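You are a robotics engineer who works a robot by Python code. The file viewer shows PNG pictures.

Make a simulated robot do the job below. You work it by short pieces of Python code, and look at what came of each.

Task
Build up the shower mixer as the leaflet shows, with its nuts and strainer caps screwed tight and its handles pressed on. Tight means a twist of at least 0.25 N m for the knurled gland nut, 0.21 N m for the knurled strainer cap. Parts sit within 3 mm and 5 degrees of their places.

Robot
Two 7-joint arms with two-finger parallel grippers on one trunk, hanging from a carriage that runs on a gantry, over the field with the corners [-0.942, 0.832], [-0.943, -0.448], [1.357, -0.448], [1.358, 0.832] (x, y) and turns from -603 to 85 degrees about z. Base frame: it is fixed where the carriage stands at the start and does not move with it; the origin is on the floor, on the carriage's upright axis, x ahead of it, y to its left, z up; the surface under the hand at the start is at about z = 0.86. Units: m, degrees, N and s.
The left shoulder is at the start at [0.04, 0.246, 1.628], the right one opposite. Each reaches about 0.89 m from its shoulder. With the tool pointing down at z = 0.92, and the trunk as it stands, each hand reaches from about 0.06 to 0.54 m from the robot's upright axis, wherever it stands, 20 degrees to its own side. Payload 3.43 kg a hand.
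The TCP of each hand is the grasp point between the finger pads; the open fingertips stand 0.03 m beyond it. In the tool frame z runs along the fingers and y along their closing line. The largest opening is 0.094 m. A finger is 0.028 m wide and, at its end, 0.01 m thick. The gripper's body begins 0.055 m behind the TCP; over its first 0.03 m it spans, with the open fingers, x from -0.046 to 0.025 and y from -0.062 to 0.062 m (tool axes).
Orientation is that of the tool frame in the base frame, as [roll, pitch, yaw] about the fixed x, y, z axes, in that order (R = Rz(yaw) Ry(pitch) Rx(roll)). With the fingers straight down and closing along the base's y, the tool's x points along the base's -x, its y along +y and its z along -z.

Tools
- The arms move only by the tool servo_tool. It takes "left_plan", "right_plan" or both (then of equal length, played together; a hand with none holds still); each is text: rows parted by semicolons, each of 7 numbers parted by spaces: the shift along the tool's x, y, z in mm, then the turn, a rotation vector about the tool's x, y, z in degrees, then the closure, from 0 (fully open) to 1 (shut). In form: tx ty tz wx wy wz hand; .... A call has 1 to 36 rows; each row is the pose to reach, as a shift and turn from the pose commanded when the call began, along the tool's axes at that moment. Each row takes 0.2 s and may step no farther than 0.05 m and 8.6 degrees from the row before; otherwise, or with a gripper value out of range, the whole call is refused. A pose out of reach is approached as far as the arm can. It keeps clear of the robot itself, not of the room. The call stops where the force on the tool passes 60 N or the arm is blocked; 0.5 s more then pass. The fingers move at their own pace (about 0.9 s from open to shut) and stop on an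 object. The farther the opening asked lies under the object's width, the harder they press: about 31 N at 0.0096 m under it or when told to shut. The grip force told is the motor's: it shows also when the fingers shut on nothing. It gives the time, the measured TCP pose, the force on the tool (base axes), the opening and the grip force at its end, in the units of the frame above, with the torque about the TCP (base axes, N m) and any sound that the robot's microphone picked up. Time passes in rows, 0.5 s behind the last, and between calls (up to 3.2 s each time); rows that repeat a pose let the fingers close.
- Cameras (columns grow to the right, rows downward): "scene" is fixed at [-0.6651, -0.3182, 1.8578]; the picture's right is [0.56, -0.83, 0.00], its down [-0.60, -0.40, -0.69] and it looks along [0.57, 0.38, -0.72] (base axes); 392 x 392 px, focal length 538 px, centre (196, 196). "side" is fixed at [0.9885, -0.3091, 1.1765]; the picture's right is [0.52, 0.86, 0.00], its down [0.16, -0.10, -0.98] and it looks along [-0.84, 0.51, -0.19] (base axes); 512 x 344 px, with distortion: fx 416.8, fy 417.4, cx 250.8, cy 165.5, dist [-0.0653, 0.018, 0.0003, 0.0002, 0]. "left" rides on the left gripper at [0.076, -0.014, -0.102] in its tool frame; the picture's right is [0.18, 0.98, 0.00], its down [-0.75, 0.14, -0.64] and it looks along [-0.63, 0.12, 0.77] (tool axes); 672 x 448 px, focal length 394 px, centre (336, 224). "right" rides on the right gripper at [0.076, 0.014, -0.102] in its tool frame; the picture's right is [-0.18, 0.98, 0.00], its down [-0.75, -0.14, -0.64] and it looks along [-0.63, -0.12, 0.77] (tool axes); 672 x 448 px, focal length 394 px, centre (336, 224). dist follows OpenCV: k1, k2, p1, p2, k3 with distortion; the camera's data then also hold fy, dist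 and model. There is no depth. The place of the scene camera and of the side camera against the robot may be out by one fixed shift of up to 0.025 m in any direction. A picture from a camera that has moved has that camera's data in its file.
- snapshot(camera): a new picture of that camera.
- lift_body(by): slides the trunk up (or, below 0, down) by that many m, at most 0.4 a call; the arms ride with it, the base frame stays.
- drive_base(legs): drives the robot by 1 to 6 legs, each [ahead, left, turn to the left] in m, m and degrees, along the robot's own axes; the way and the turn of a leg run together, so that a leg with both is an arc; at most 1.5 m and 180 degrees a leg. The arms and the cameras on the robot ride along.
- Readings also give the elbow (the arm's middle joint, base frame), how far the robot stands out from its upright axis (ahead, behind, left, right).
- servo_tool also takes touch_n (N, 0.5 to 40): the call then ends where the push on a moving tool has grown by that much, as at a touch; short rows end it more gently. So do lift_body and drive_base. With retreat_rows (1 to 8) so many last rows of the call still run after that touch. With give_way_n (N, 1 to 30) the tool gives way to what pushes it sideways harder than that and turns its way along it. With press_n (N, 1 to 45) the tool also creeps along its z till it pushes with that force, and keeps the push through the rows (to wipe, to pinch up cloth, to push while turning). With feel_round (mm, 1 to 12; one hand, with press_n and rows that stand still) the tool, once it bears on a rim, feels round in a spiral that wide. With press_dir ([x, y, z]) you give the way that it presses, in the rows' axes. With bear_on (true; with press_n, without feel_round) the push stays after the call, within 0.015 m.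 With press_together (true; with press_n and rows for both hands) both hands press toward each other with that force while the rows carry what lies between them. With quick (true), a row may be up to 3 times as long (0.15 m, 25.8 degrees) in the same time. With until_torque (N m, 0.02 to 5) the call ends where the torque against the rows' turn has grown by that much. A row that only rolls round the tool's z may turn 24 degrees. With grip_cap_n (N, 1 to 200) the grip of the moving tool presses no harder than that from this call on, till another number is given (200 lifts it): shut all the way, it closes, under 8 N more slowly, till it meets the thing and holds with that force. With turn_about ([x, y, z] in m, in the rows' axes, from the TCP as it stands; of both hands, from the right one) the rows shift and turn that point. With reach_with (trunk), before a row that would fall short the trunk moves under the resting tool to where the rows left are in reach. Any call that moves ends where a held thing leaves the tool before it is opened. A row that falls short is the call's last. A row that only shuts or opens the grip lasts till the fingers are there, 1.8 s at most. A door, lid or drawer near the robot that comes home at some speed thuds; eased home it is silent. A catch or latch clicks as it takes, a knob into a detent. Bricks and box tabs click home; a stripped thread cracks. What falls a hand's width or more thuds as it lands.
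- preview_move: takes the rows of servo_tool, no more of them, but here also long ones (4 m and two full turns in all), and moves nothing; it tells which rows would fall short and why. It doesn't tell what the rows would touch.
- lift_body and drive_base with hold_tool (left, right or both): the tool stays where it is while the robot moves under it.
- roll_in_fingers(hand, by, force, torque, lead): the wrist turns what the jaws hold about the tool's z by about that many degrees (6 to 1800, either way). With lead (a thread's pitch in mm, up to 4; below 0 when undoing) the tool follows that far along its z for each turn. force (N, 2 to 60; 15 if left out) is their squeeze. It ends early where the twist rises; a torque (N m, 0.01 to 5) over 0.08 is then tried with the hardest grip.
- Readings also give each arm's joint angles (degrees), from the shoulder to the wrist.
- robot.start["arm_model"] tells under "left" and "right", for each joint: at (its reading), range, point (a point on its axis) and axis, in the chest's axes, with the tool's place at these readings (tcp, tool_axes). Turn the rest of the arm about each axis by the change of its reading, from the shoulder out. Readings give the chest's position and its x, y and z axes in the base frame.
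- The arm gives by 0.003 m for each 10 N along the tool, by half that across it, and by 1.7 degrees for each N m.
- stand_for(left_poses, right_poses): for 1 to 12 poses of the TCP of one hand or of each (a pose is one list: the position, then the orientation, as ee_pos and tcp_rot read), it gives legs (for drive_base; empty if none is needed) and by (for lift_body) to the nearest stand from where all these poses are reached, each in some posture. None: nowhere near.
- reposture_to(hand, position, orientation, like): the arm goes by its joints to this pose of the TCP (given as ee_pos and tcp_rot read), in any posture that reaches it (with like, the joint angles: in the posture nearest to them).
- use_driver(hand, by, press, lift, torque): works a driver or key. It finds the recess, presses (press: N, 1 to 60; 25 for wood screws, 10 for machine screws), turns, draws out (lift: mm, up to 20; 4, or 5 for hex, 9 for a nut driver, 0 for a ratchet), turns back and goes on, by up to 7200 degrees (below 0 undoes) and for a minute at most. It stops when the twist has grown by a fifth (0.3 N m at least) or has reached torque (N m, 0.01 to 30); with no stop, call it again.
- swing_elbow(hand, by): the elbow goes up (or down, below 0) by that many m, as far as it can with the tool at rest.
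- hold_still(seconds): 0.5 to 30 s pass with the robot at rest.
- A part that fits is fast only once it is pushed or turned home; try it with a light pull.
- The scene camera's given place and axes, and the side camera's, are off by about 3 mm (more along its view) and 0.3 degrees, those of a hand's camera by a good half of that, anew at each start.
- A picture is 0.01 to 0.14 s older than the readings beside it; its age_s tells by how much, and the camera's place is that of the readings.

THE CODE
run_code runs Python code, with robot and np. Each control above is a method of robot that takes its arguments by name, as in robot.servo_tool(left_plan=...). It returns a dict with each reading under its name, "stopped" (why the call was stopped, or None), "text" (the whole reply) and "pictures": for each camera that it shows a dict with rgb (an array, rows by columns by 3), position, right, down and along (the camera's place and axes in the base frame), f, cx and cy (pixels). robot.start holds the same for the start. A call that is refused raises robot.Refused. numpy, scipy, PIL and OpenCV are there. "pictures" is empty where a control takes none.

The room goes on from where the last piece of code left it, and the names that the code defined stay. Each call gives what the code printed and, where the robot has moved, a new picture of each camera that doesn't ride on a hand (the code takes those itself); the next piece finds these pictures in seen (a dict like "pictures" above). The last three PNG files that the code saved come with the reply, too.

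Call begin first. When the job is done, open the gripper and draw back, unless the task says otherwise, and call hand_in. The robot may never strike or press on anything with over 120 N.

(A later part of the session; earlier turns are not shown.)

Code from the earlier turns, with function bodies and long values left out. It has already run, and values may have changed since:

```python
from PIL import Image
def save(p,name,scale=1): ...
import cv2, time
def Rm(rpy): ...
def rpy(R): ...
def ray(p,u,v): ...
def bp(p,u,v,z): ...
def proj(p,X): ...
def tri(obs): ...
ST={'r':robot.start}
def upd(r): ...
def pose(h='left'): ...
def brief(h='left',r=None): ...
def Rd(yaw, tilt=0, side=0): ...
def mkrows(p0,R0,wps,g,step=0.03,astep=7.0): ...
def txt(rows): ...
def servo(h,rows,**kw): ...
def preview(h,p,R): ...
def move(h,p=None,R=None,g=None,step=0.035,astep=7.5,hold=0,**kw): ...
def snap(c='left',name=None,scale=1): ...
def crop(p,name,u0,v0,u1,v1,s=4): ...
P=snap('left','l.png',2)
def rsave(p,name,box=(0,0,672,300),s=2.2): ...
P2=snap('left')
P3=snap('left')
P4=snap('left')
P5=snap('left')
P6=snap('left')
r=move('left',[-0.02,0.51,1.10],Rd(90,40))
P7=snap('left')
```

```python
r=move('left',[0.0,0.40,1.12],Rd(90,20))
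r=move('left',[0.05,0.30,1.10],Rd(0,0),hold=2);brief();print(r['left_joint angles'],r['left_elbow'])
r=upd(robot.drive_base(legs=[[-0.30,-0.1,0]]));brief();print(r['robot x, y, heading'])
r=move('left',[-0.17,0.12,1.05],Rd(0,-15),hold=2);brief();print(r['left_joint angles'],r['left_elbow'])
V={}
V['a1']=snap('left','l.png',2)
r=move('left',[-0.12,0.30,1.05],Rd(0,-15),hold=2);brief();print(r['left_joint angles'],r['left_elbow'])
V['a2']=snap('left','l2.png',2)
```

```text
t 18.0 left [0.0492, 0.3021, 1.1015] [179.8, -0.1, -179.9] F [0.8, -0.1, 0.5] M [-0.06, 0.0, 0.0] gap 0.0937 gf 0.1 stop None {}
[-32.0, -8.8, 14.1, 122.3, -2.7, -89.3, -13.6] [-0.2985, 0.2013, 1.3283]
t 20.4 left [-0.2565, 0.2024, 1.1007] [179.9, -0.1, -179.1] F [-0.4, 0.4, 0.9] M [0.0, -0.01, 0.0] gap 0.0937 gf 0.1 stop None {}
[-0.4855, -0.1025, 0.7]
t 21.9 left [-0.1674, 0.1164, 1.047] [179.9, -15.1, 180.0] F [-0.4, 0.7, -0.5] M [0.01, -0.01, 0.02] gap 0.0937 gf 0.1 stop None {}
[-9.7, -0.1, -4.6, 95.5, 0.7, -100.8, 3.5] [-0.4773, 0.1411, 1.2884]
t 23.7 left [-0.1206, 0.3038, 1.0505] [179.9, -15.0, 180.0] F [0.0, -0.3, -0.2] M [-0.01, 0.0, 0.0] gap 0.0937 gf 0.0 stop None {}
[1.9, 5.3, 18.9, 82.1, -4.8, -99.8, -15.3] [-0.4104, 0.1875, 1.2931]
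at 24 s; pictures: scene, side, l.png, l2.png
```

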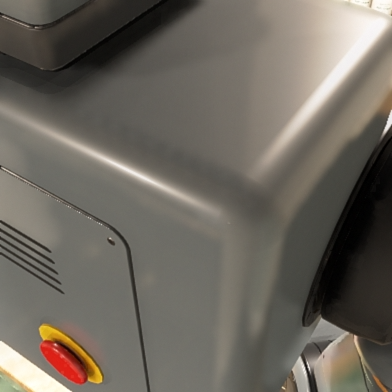

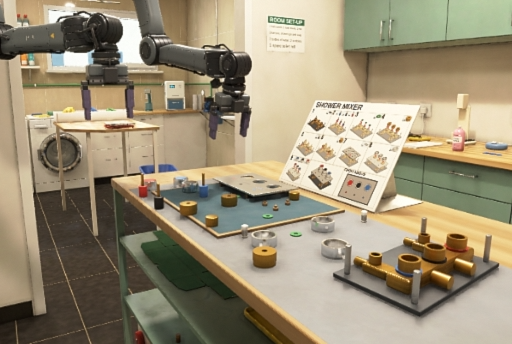

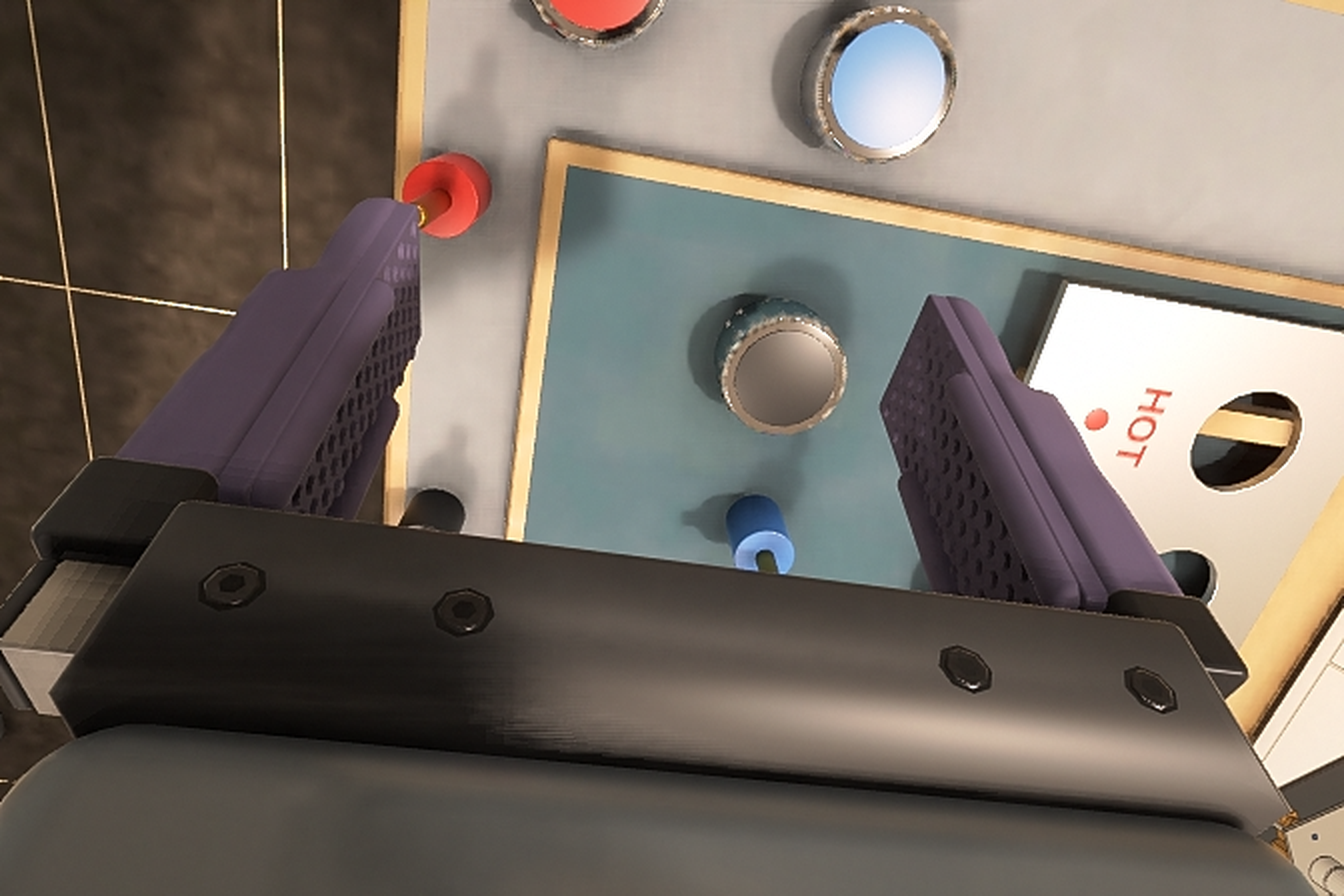

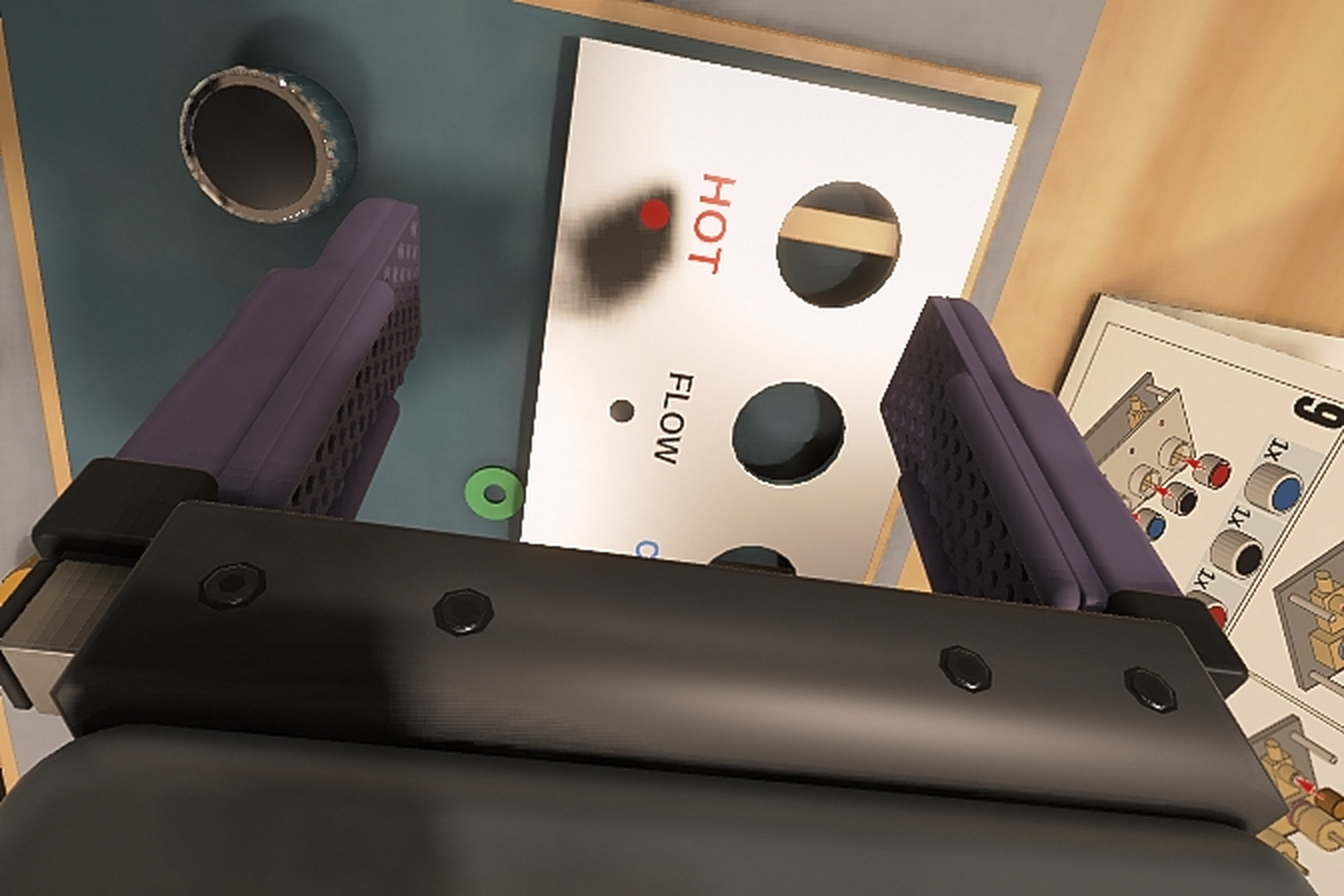

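```python
def fwd(dx,dy=0):
    # drive in base frame, and bring heading back to 0
    x,y,hd=ST['r']['robot x, y, heading'];c,s=np.cos(np.radians(hd)),np.sin(np.radians(hd))
    return upd(robot.drive_base(legs=[[c*dx+s*dy,-s*dx+c*dy,0]]))
r=fwd(0.2);print(r['robot x, y, heading'])
r=move('left',[0.03,0.30,1.05],Rd(0,-15),hold=2);brief()
V['a3']=snap('left','l.png',2)
r=move('left',[0.0,0.12,1.05],Rd(0,-15),hold=2);brief()
V['a4']=snap('left','l2.png',2)
r=fwd(0.2);print(r['robot x, y, heading'])
r=move('left',[0.22,0.12,1.05],Rd(0,-15),hold=2);brief()
V['a5']=snap('left','l3.png',2)
```

```text
[-0.2902, -0.1026, 0.1]
t 27.1 left [0.0293, 0.2976, 1.0498] [179.9, -15.0, 179.8] F [0.3, 0.3, -0.6] M [-0.03, -0.03, -0.02] gap 0.0937 gf 0.1 stop None {}
t 28.9 left [0.0004, 0.1206, 1.0485] [-179.9, -15.2, -179.9] F [0.2, 0.4, -1.0] M [-0.02, 0.0, 0.0] gap 0.0937 gf 0.1 stop None {}
[-0.0937, -0.1049, 0.1]
t 31.3 left [0.2223, 0.1207, 1.0496] [-179.8, -15.2, -179.8] F [0.6, 0.6, 0.1] M [-0.01, -0.02, 0.01] gap 0.0937 gf 0.1 stop None {}
at 31 s; pictures: scene, side, l.png, l2.png, l3.png
```

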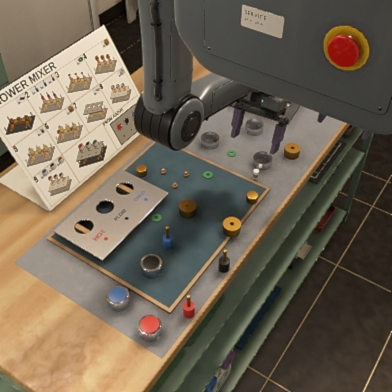

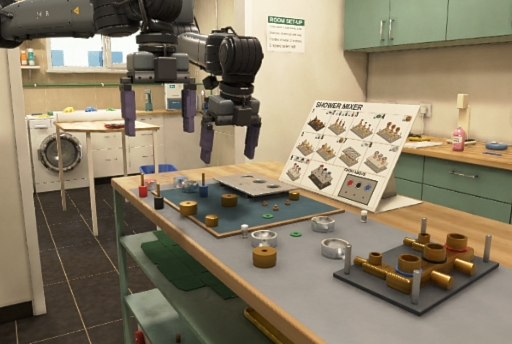

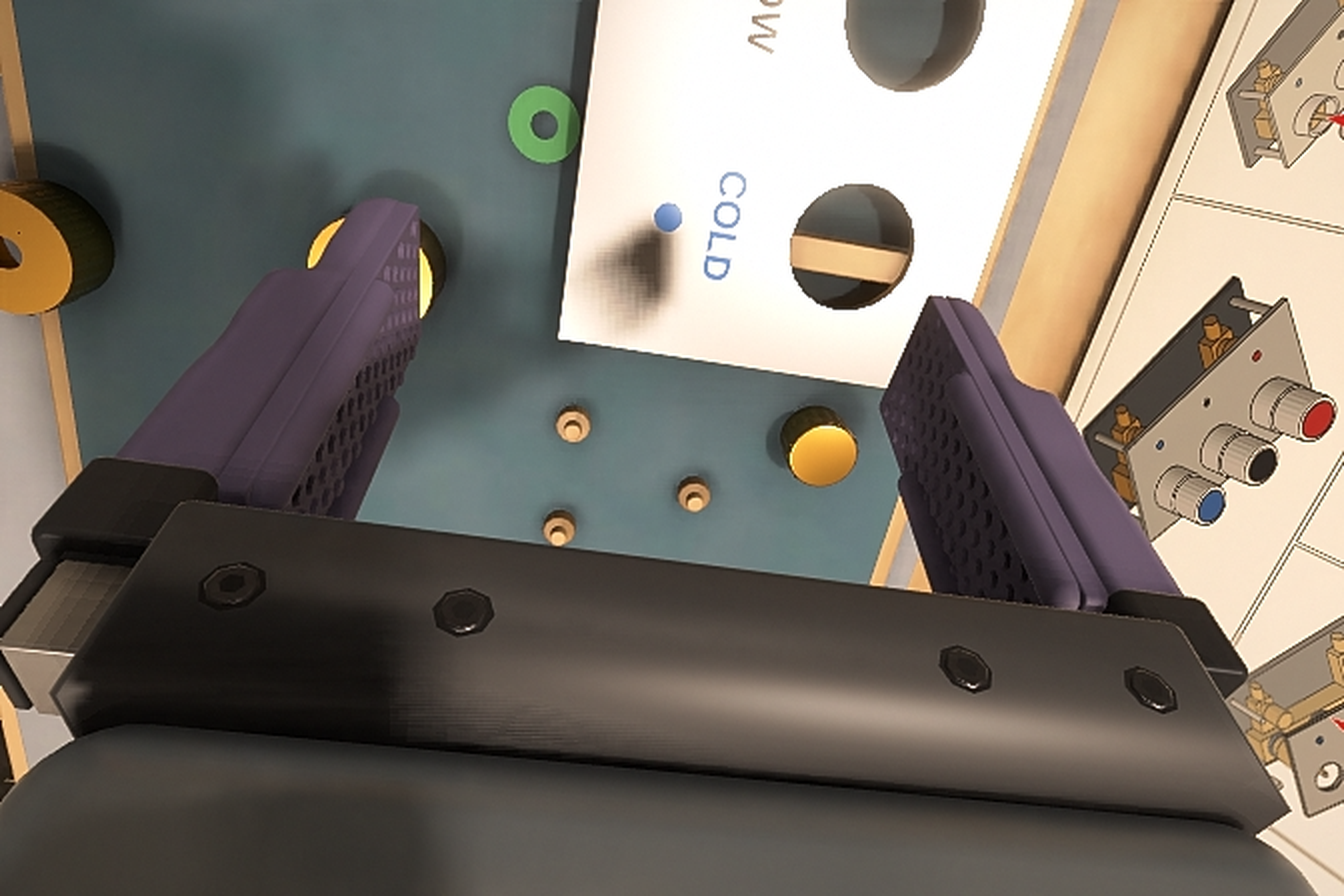

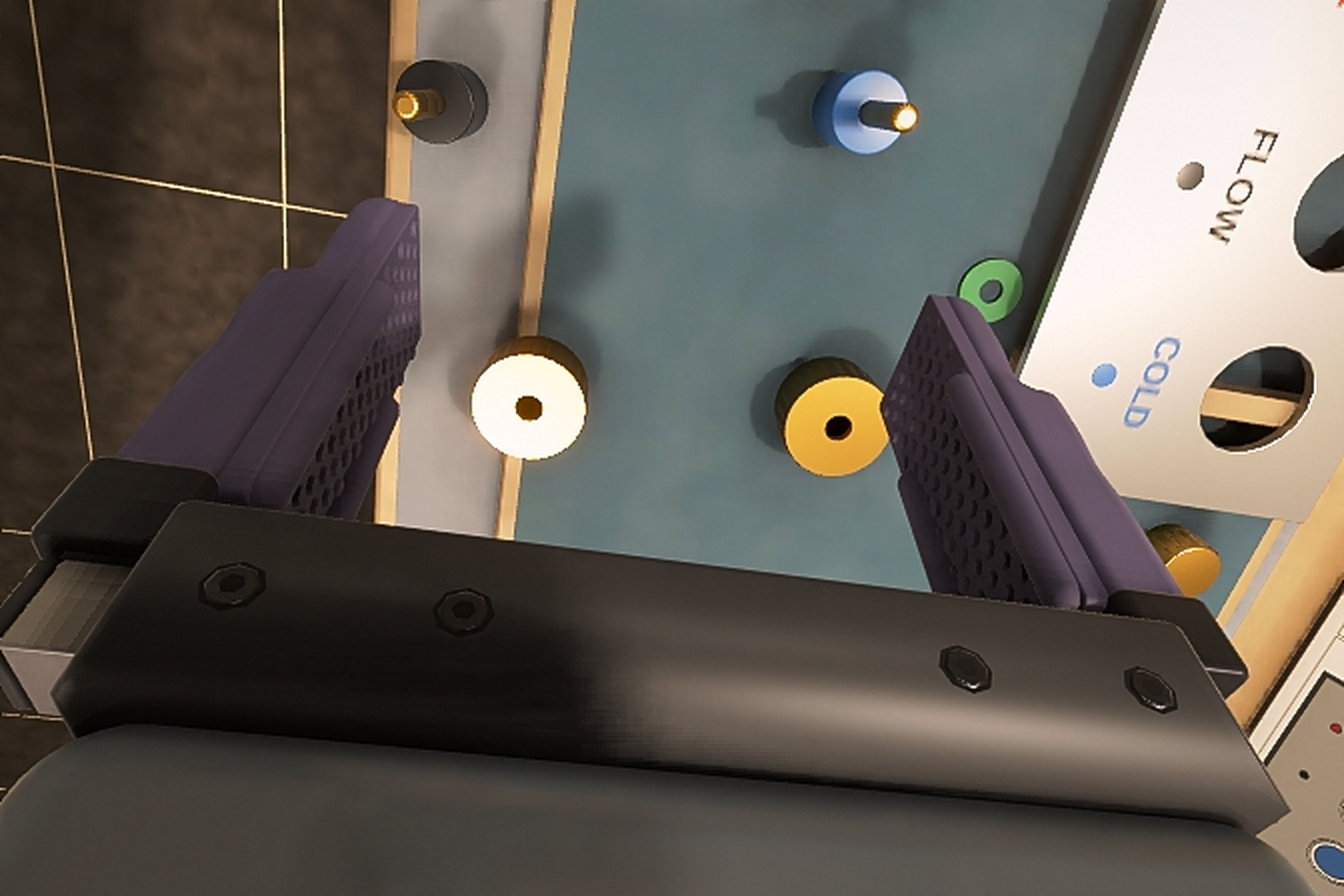

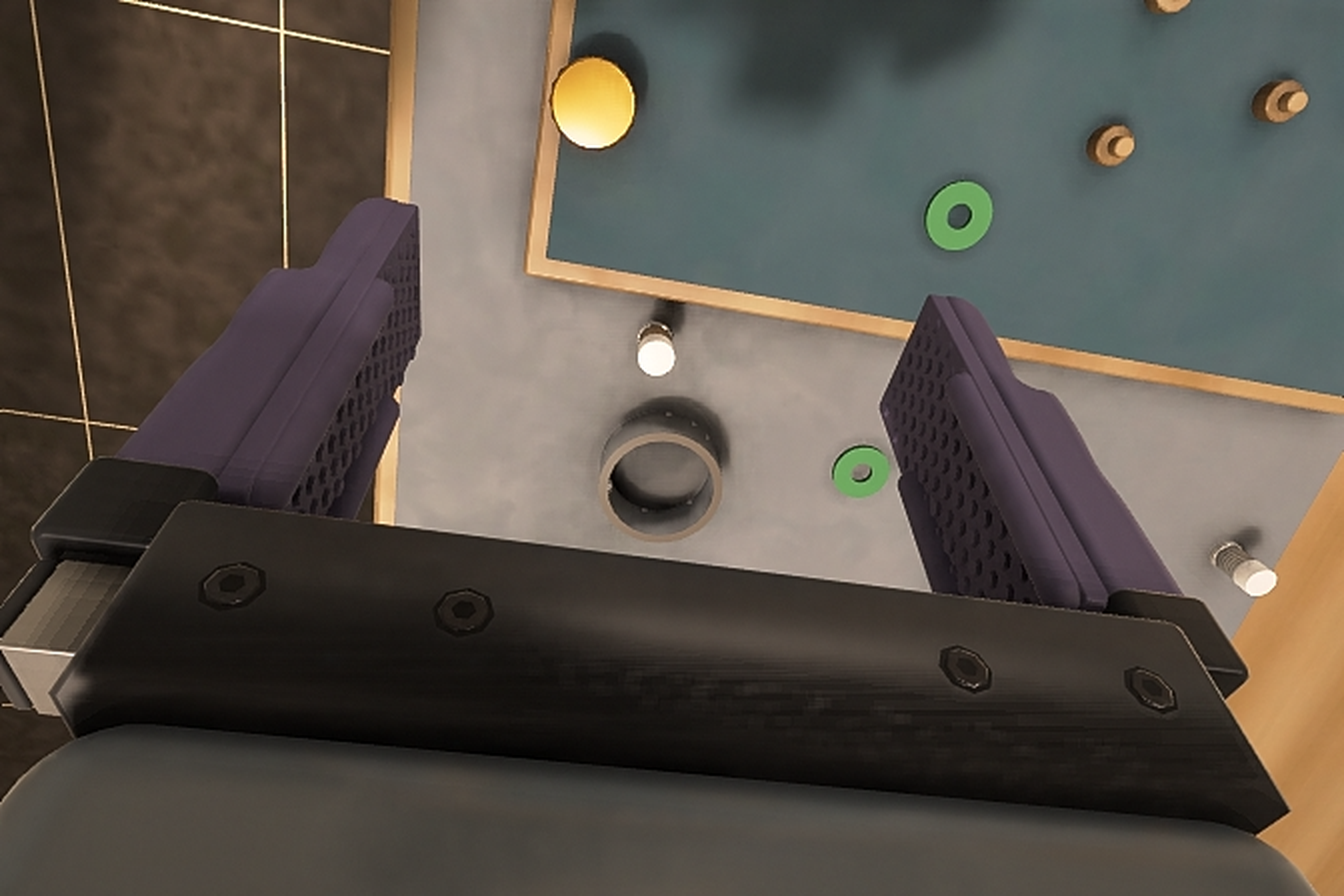

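```python
r=move('left',[0.22,0.30,1.05],Rd(0,-15),hold=2);brief()
V['a6']=snap('left','l.png',2)
r=fwd(0.2);print(r['robot x, y, heading'])
r=move('left',[0.40,0.30,1.05],Rd(0,-15),hold=2);brief()
V['a7']=snap('left','l2.png',2)
r=move('left',[0.40,0.13,1.05],Rd(0,-15),hold=2);brief()
V['a8']=snap('left','l3.png',2)
```

```text
t 33.2 left [0.2196, 0.2982, 1.0487] [179.8, -14.7, 179.8] F [-0.1, 0.5, 0.9] M [0.01, -0.04, -0.03] gap 0.0937 gf 0.1 stop None {}
[0.1054, -0.1031, 0.5]
t 35.8 left [0.4012, 0.3016, 1.0481] [179.8, -14.6, -179.8] F [0.1, 0.4, -0.5] M [-0.03, -0.02, -0.02] gap 0.0937 gf 0.1 stop None {}
t 37.3 left [0.4, 0.1305, 1.0516] [180.0, -15.0, -179.9] F [0.2, 1.0, 0.4] M [-0.01, -0.01, -0.02] gap 0.0937 gf 0.1 stop None {}
at 37 s; pictures: scene, side, l.png, l2.png, l3.png
```

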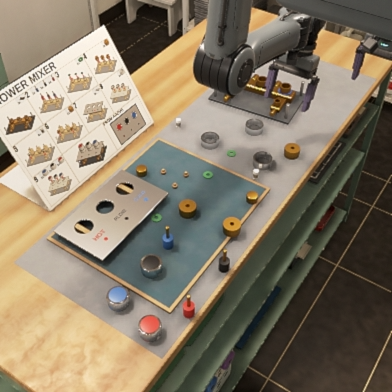

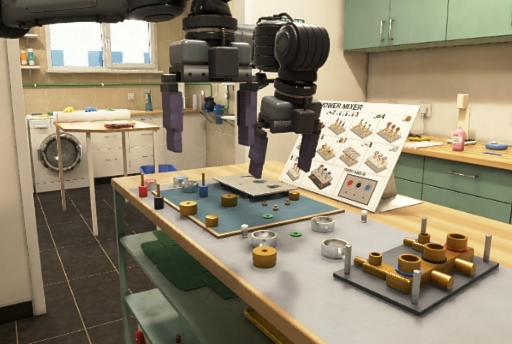

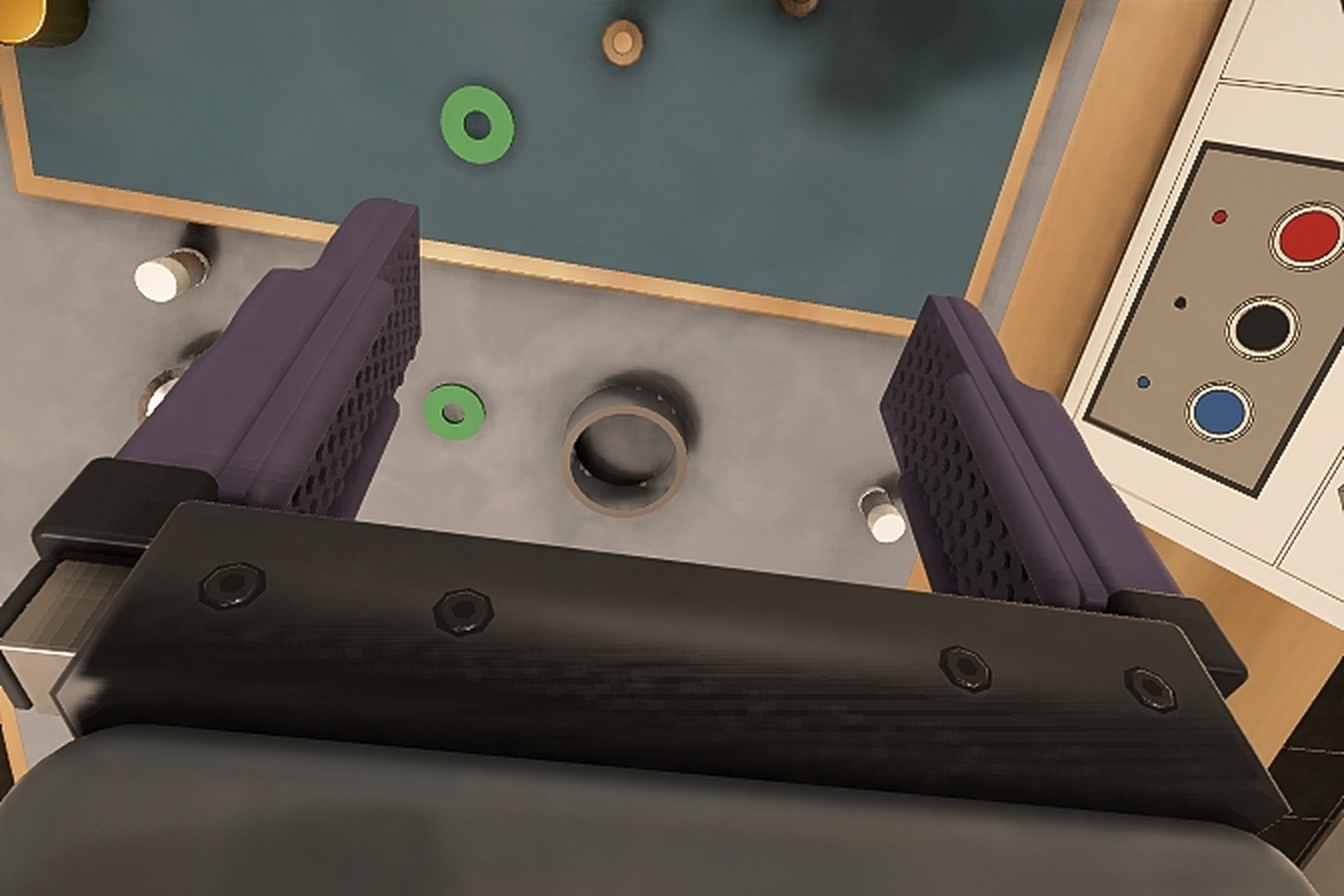

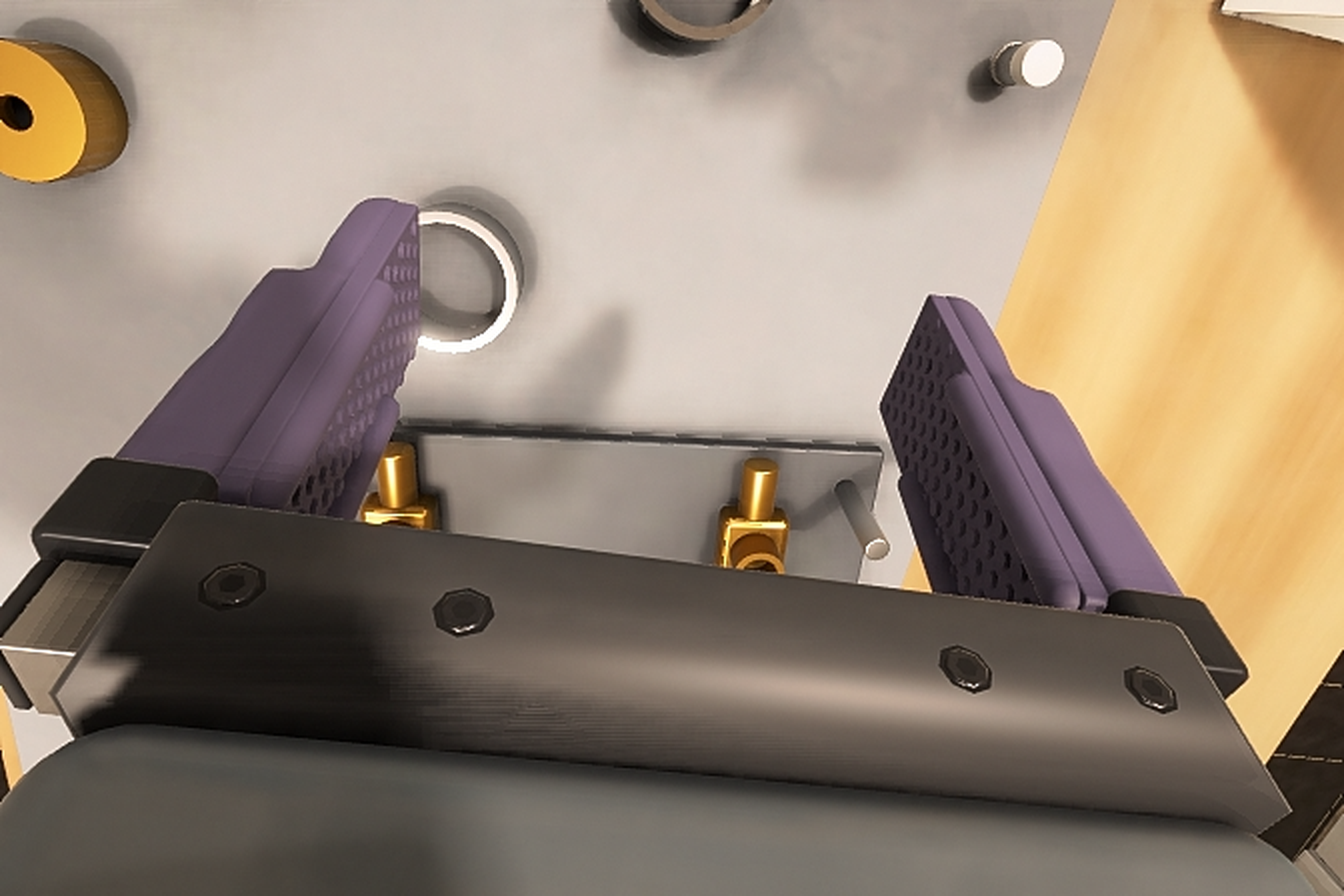

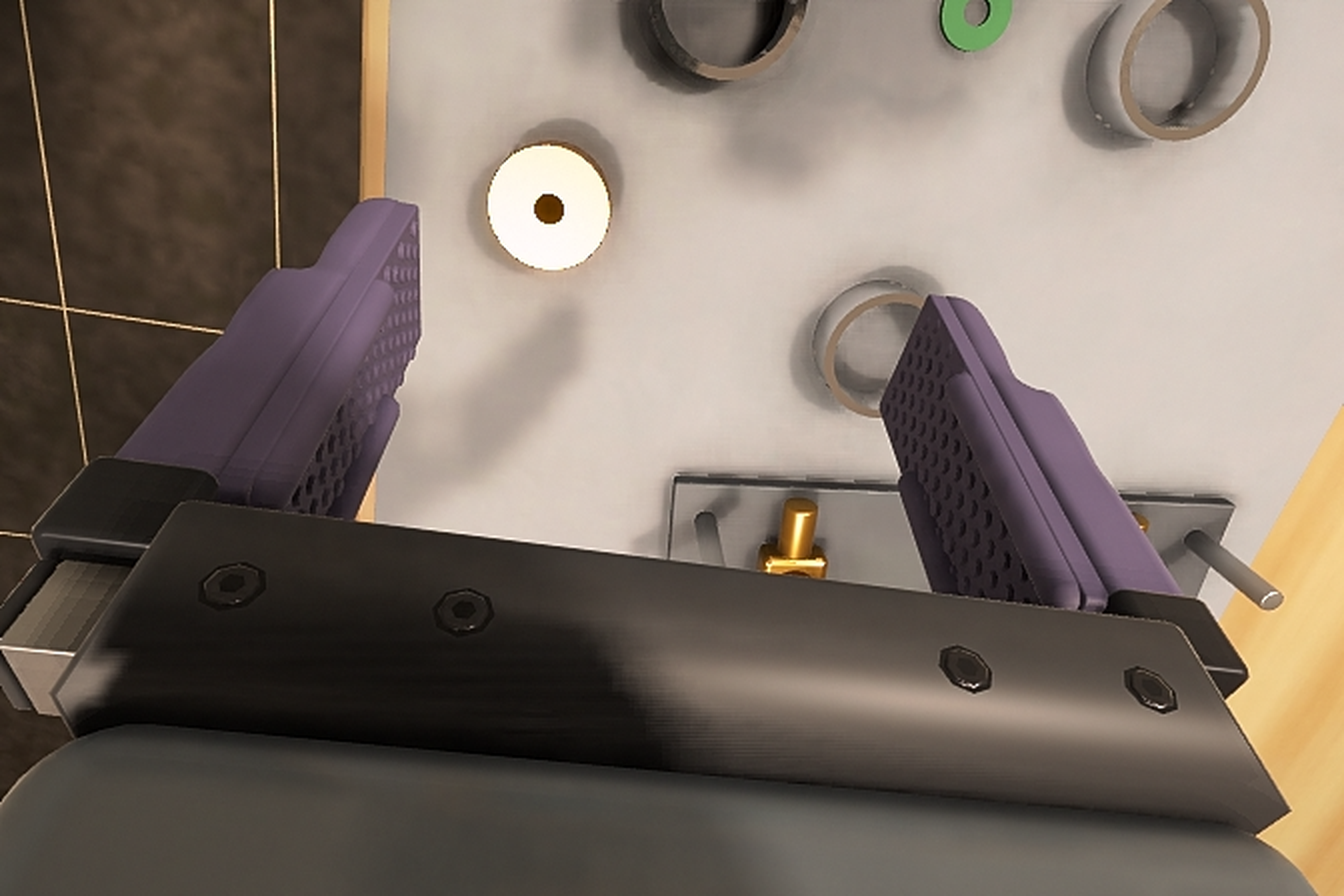

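```python
r=fwd(0.2,0.08);print(r['robot x, y, heading'])
r=move('left',[0.62,0.27,1.08],Rd(0,-15),hold=3);brief()
V['b1']=snap('left','l.png',2)
r=move('left',[0.62,0.27,1.08],Rd(90,-10),hold=3);brief();print(r['left_joint angles'])
V['b2']=snap('left','l2.png',2)
r=move('left',[0.62,0.27,1.08],Rd(0,-10))
r=move('left',[0.62,0.27,1.08],Rd(-90,-10),hold=3);brief();print(r['left_joint angles'])
V['b3']=snap('left','l3.png',2)
```

```text
[0.3024, -0.0249, 0.7]
t 40.9 left [0.6109, 0.2398, 1.0664] [-179.8, -15.2, 180.0] F [-0.4, -0.1, -0.4] M [0.0, -0.01, -0.01] gap 0.0937 gf 0.0 stop None {}
t 44.2 left [0.6181, 0.2685, 1.0793] [-179.9, -10.2, -90.1] F [0.5, 0.4, -0.1] M [-0.03, 0.0, -0.01] gap 0.0937 gf 0.0 stop None {}
[-13.6, -12.5, 16.5, 107.5, 23.9, -94.4, 46.7]
t 50.3 left [0.6201, 0.2684, 1.0803] [-180.0, -9.8, 89.9] F [-0.6, 0.0, -0.3] M [-0.01, 0.02, 0.0] gap 0.0937 gf 0.1 stop None {}
[-16.2, 7.7, 4.9, 107.3, -44.2, -91.5, -48.9]
at 50 s; pictures: scene, side, l.png, l2.png, l3.png
```

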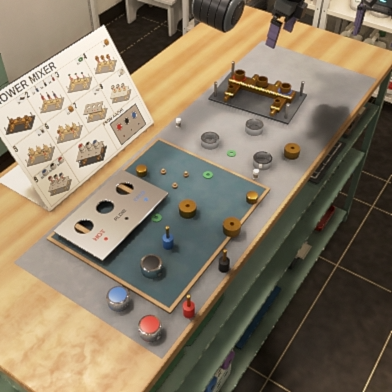

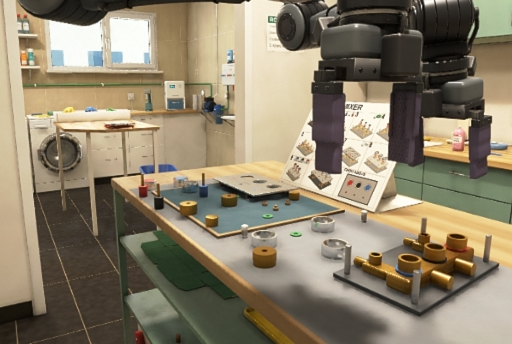

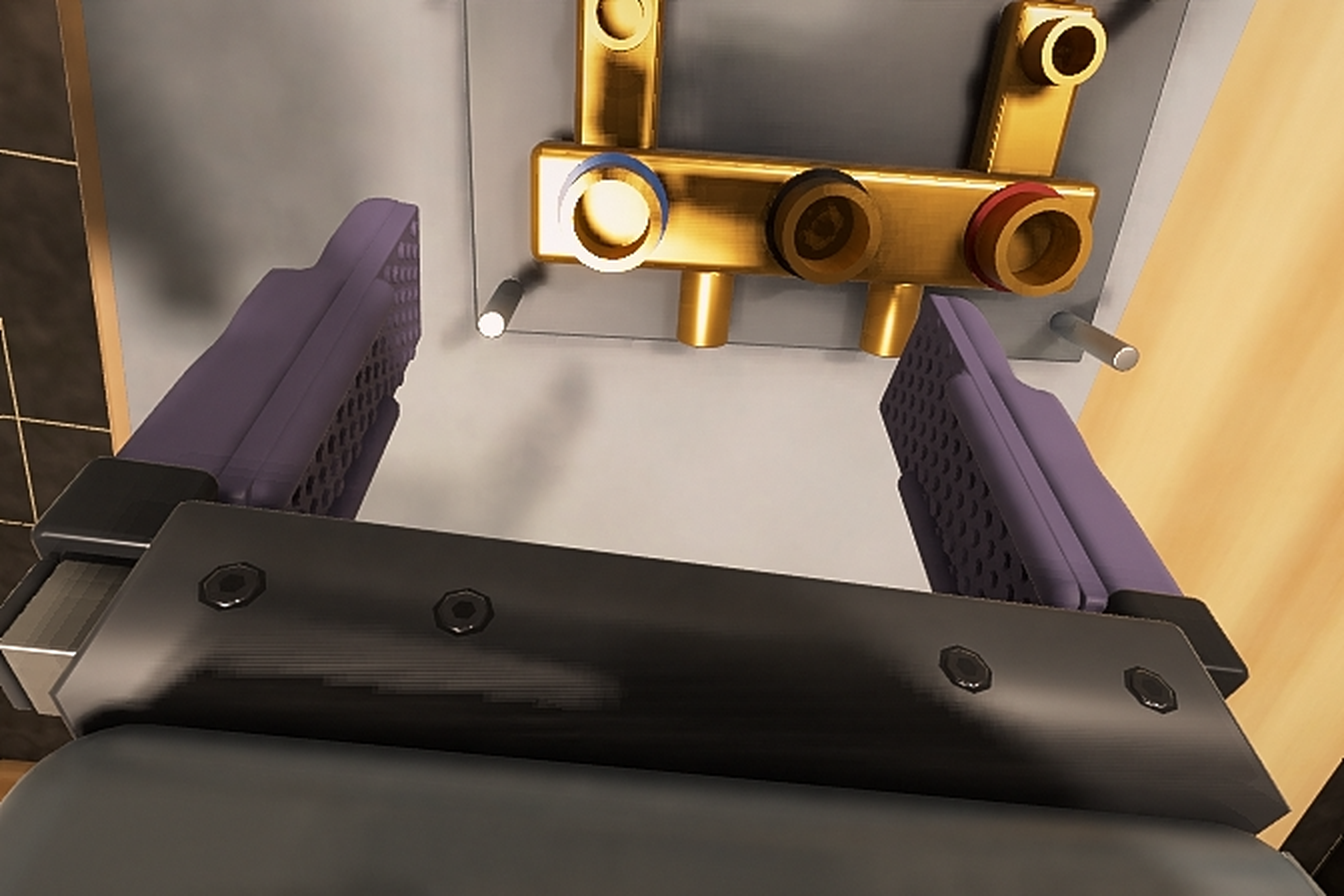

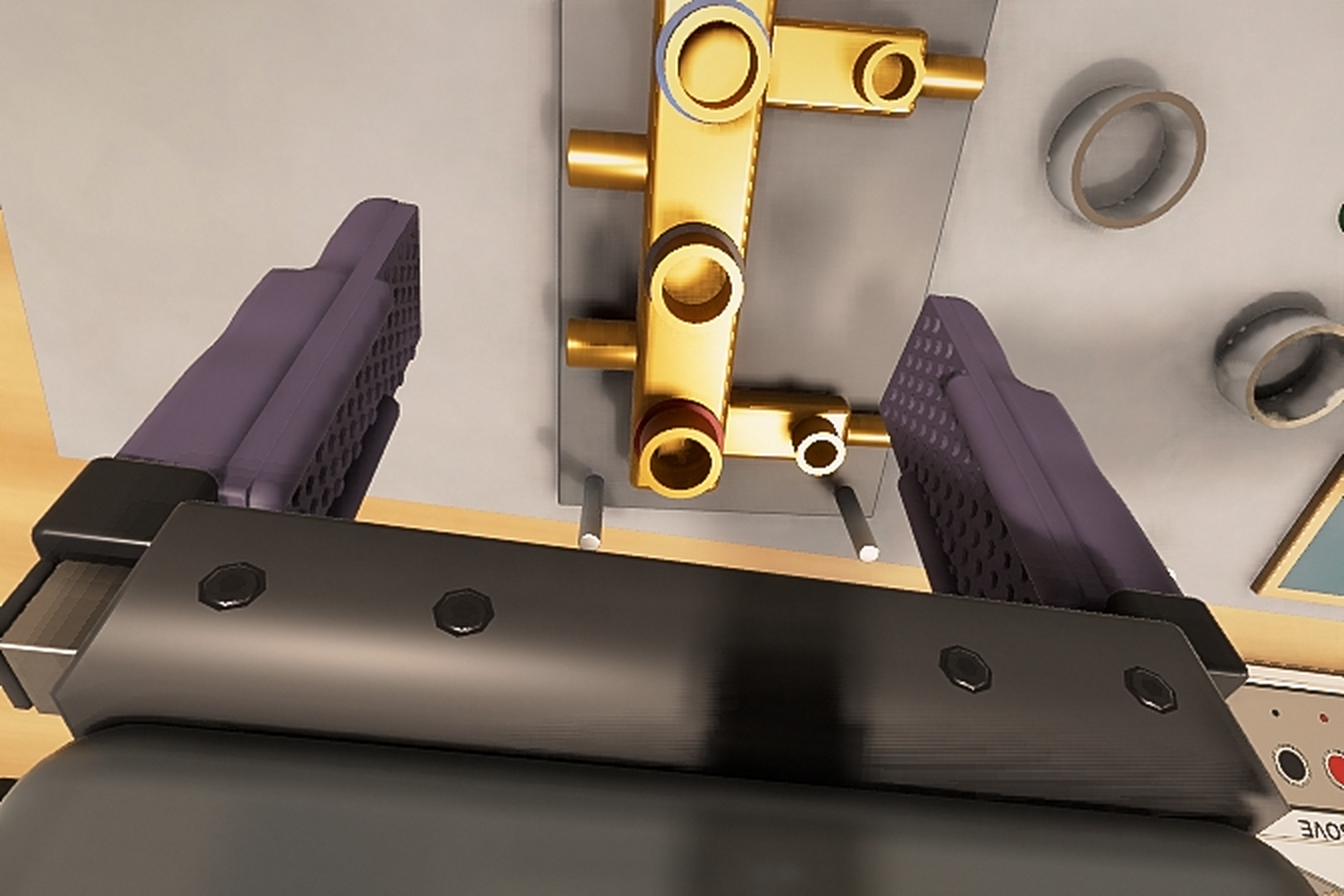

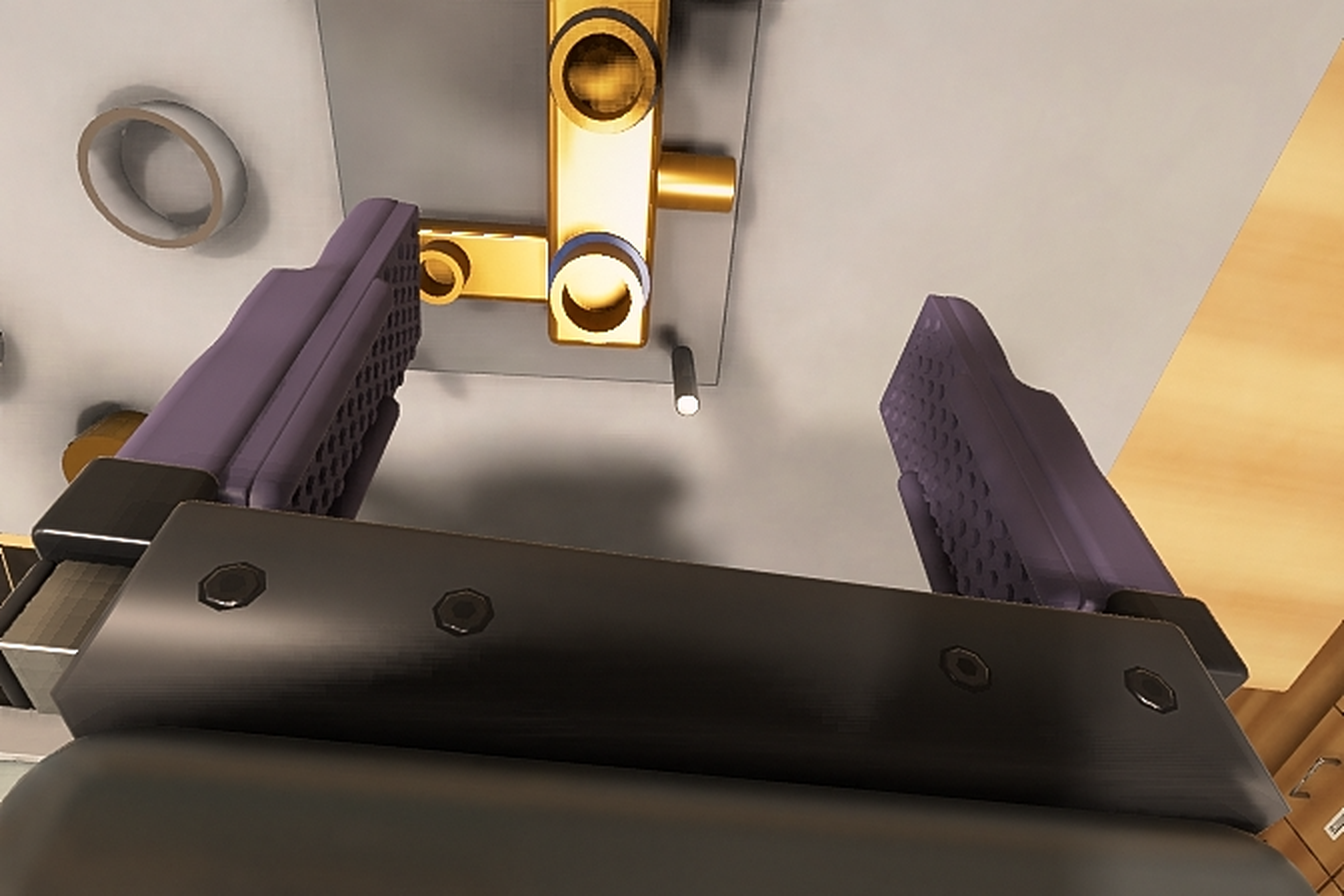

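```python
STD=('time:','left_','right_','trunk travel','robot x','stands out','chest ','left joints allow','right joints allow')
def extra(r):
    ls=[l for l in r['text'].split('\n') if l.strip() and not l.startswith(STD)]
    if ls: print('  >>',' | '.join(ls))
def upd(r):
    if 'left_ee_pos' in r: ST['r']=r
    extra(r)
    return r
def snap(c='left',name=None,scale=1):
    p=robot.snapshot(camera=c)['pictures'][c]
    if c in('left','right'): p['tcp']=pose(c); p['hand']=c
    if name: save(p,name,scale)
    return p
def greens(p,amin=60):
    im=p['rgb'].astype(np.float32)
    big=cv2.resize(im,None,fx=4,fy=4,interpolation=cv2.INTER_CUBIC)
    g=big[...,1]-0.5*(big[...,0]+big[...,2])
    m=(g>28)&(big[...,1]>big[...,0]+15)&(big[...,1]>big[...,2]+15)
    cs,_=cv2.findContours(m.astype(np.uint8),cv2.RETR_EXTERNAL,cv2.CHAIN_APPROX_NONE)
    out=[]
    for c in cs:
        a=cv2.contourArea(c)
        if a<amin*16: continue
        e=cv2.fitEllipse(c); q=a/(np.pi*e[1][0]*e[1][1]/4)
        pts=(c[:,0,:]+0.5)/4
        out.append(dict(c=(np.array(e[0])+0.5)/4,ax=np.array(e[1])/4,q=q,pts=pts))
    return out
for k in ['a5','a6','a3','a2']:
    for g in greens(V[k]): print(k,g['c'],g['ax'],round(g['q'],3),bp(V[k],*g['c'],0.862))
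r=move('left',[0.62,0.25,1.06],Rd(0,0))
r=fwd(-0.37,0);print(r['robot x, y, heading'])
CAL=[]
def calview(p,R):
    r=move('left',p,R,hold=4);brief();P=snap('left');CAL.append(P)
    for g in greens(P): print('   ',g['c'],g['ax'],round(g['q'],3),bp(P,*g['c'],0.862))
calview([0.24,0.23,1.0],Rd(0,0))
calview([0.27,0.20,1.0],Rd(60,0))
calview([0.28,0.20,1.0],Rd(120,0))
save(CAL[-1],'l.png',2)
```

```text
a5 [430.6711 236.1378] [24.7789 28.8242] 1.0 [0.3092 0.2318 0.862 ]
a5 [479.5907 107.9409] [31.6169 36.8873] 1.0 [0.1966 0.2383 0.862 ]
a6 [226.8738 206.3225] [27.4647 30.8959] 1.0 [0.3093 0.2332 0.862 ]
a6 [238.6906  62.3406] [35.851  40.2294] 1.0 [0.1966 0.2348 0.862 ]
a3 [271.442   62.1454] [34.5932 39.2933] 0.999 [0.0022 0.2566 0.862 ]
a2 [246.5294 246.7031] [26.4457 28.3325] 0.998 [0.0071 0.2557 0.862 ]
[-0.0623, -0.0271, 0.3]
t 57.8 left [0.2404, 0.2283, 1.0018] [179.8, 0.0, -179.9] F [-0.6, 0.1, 0.5] M [0.01, -0.02, -0.01] gap 0.0937 gf 0.1 stop None {}
    [320.2863 163.6327] [31.1387 35.179 ] 1.0 [0.3089 0.2317 0.862 ]
    [360.601    5.7708] [14.0318 43.7593] 0.825 [0.2063 0.2372 0.862 ]
t 60.3 left [0.2693, 0.2015, 0.9982] [-179.9, -0.3, -120.1] F [-0.8, 0.3, 0.7] M [0.01, 0.0, 0.05] gap 0.0937 gf 0.1 stop None {}
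    [292.1167 132.9215] [34.7341 38.4348] 1.0 [0.311  0.2336 0.862 ]
    [469.1823  85.3233] [37.8234 46.6802] 1.0 [0.1958 0.2406 0.862 ]
t 63.0 left [0.2799, 0.2001, 1.0016] [-179.9, -0.1, -59.9] F [0.4, 0.7, -0.1] M [0.0, 0.02, -0.03] gap 0.0937 gf 0.2 stop None {}
    [390.9873 183.3291] [28.9705 35.2638] 1.0 [0.1923 0.2412 0.862 ]
    [262.5976  71.0015] [39.622  44.2486] 1.0 [0.3104 0.2348 0.862 ]
at 63 s; pictures: scene, side, l.png
```

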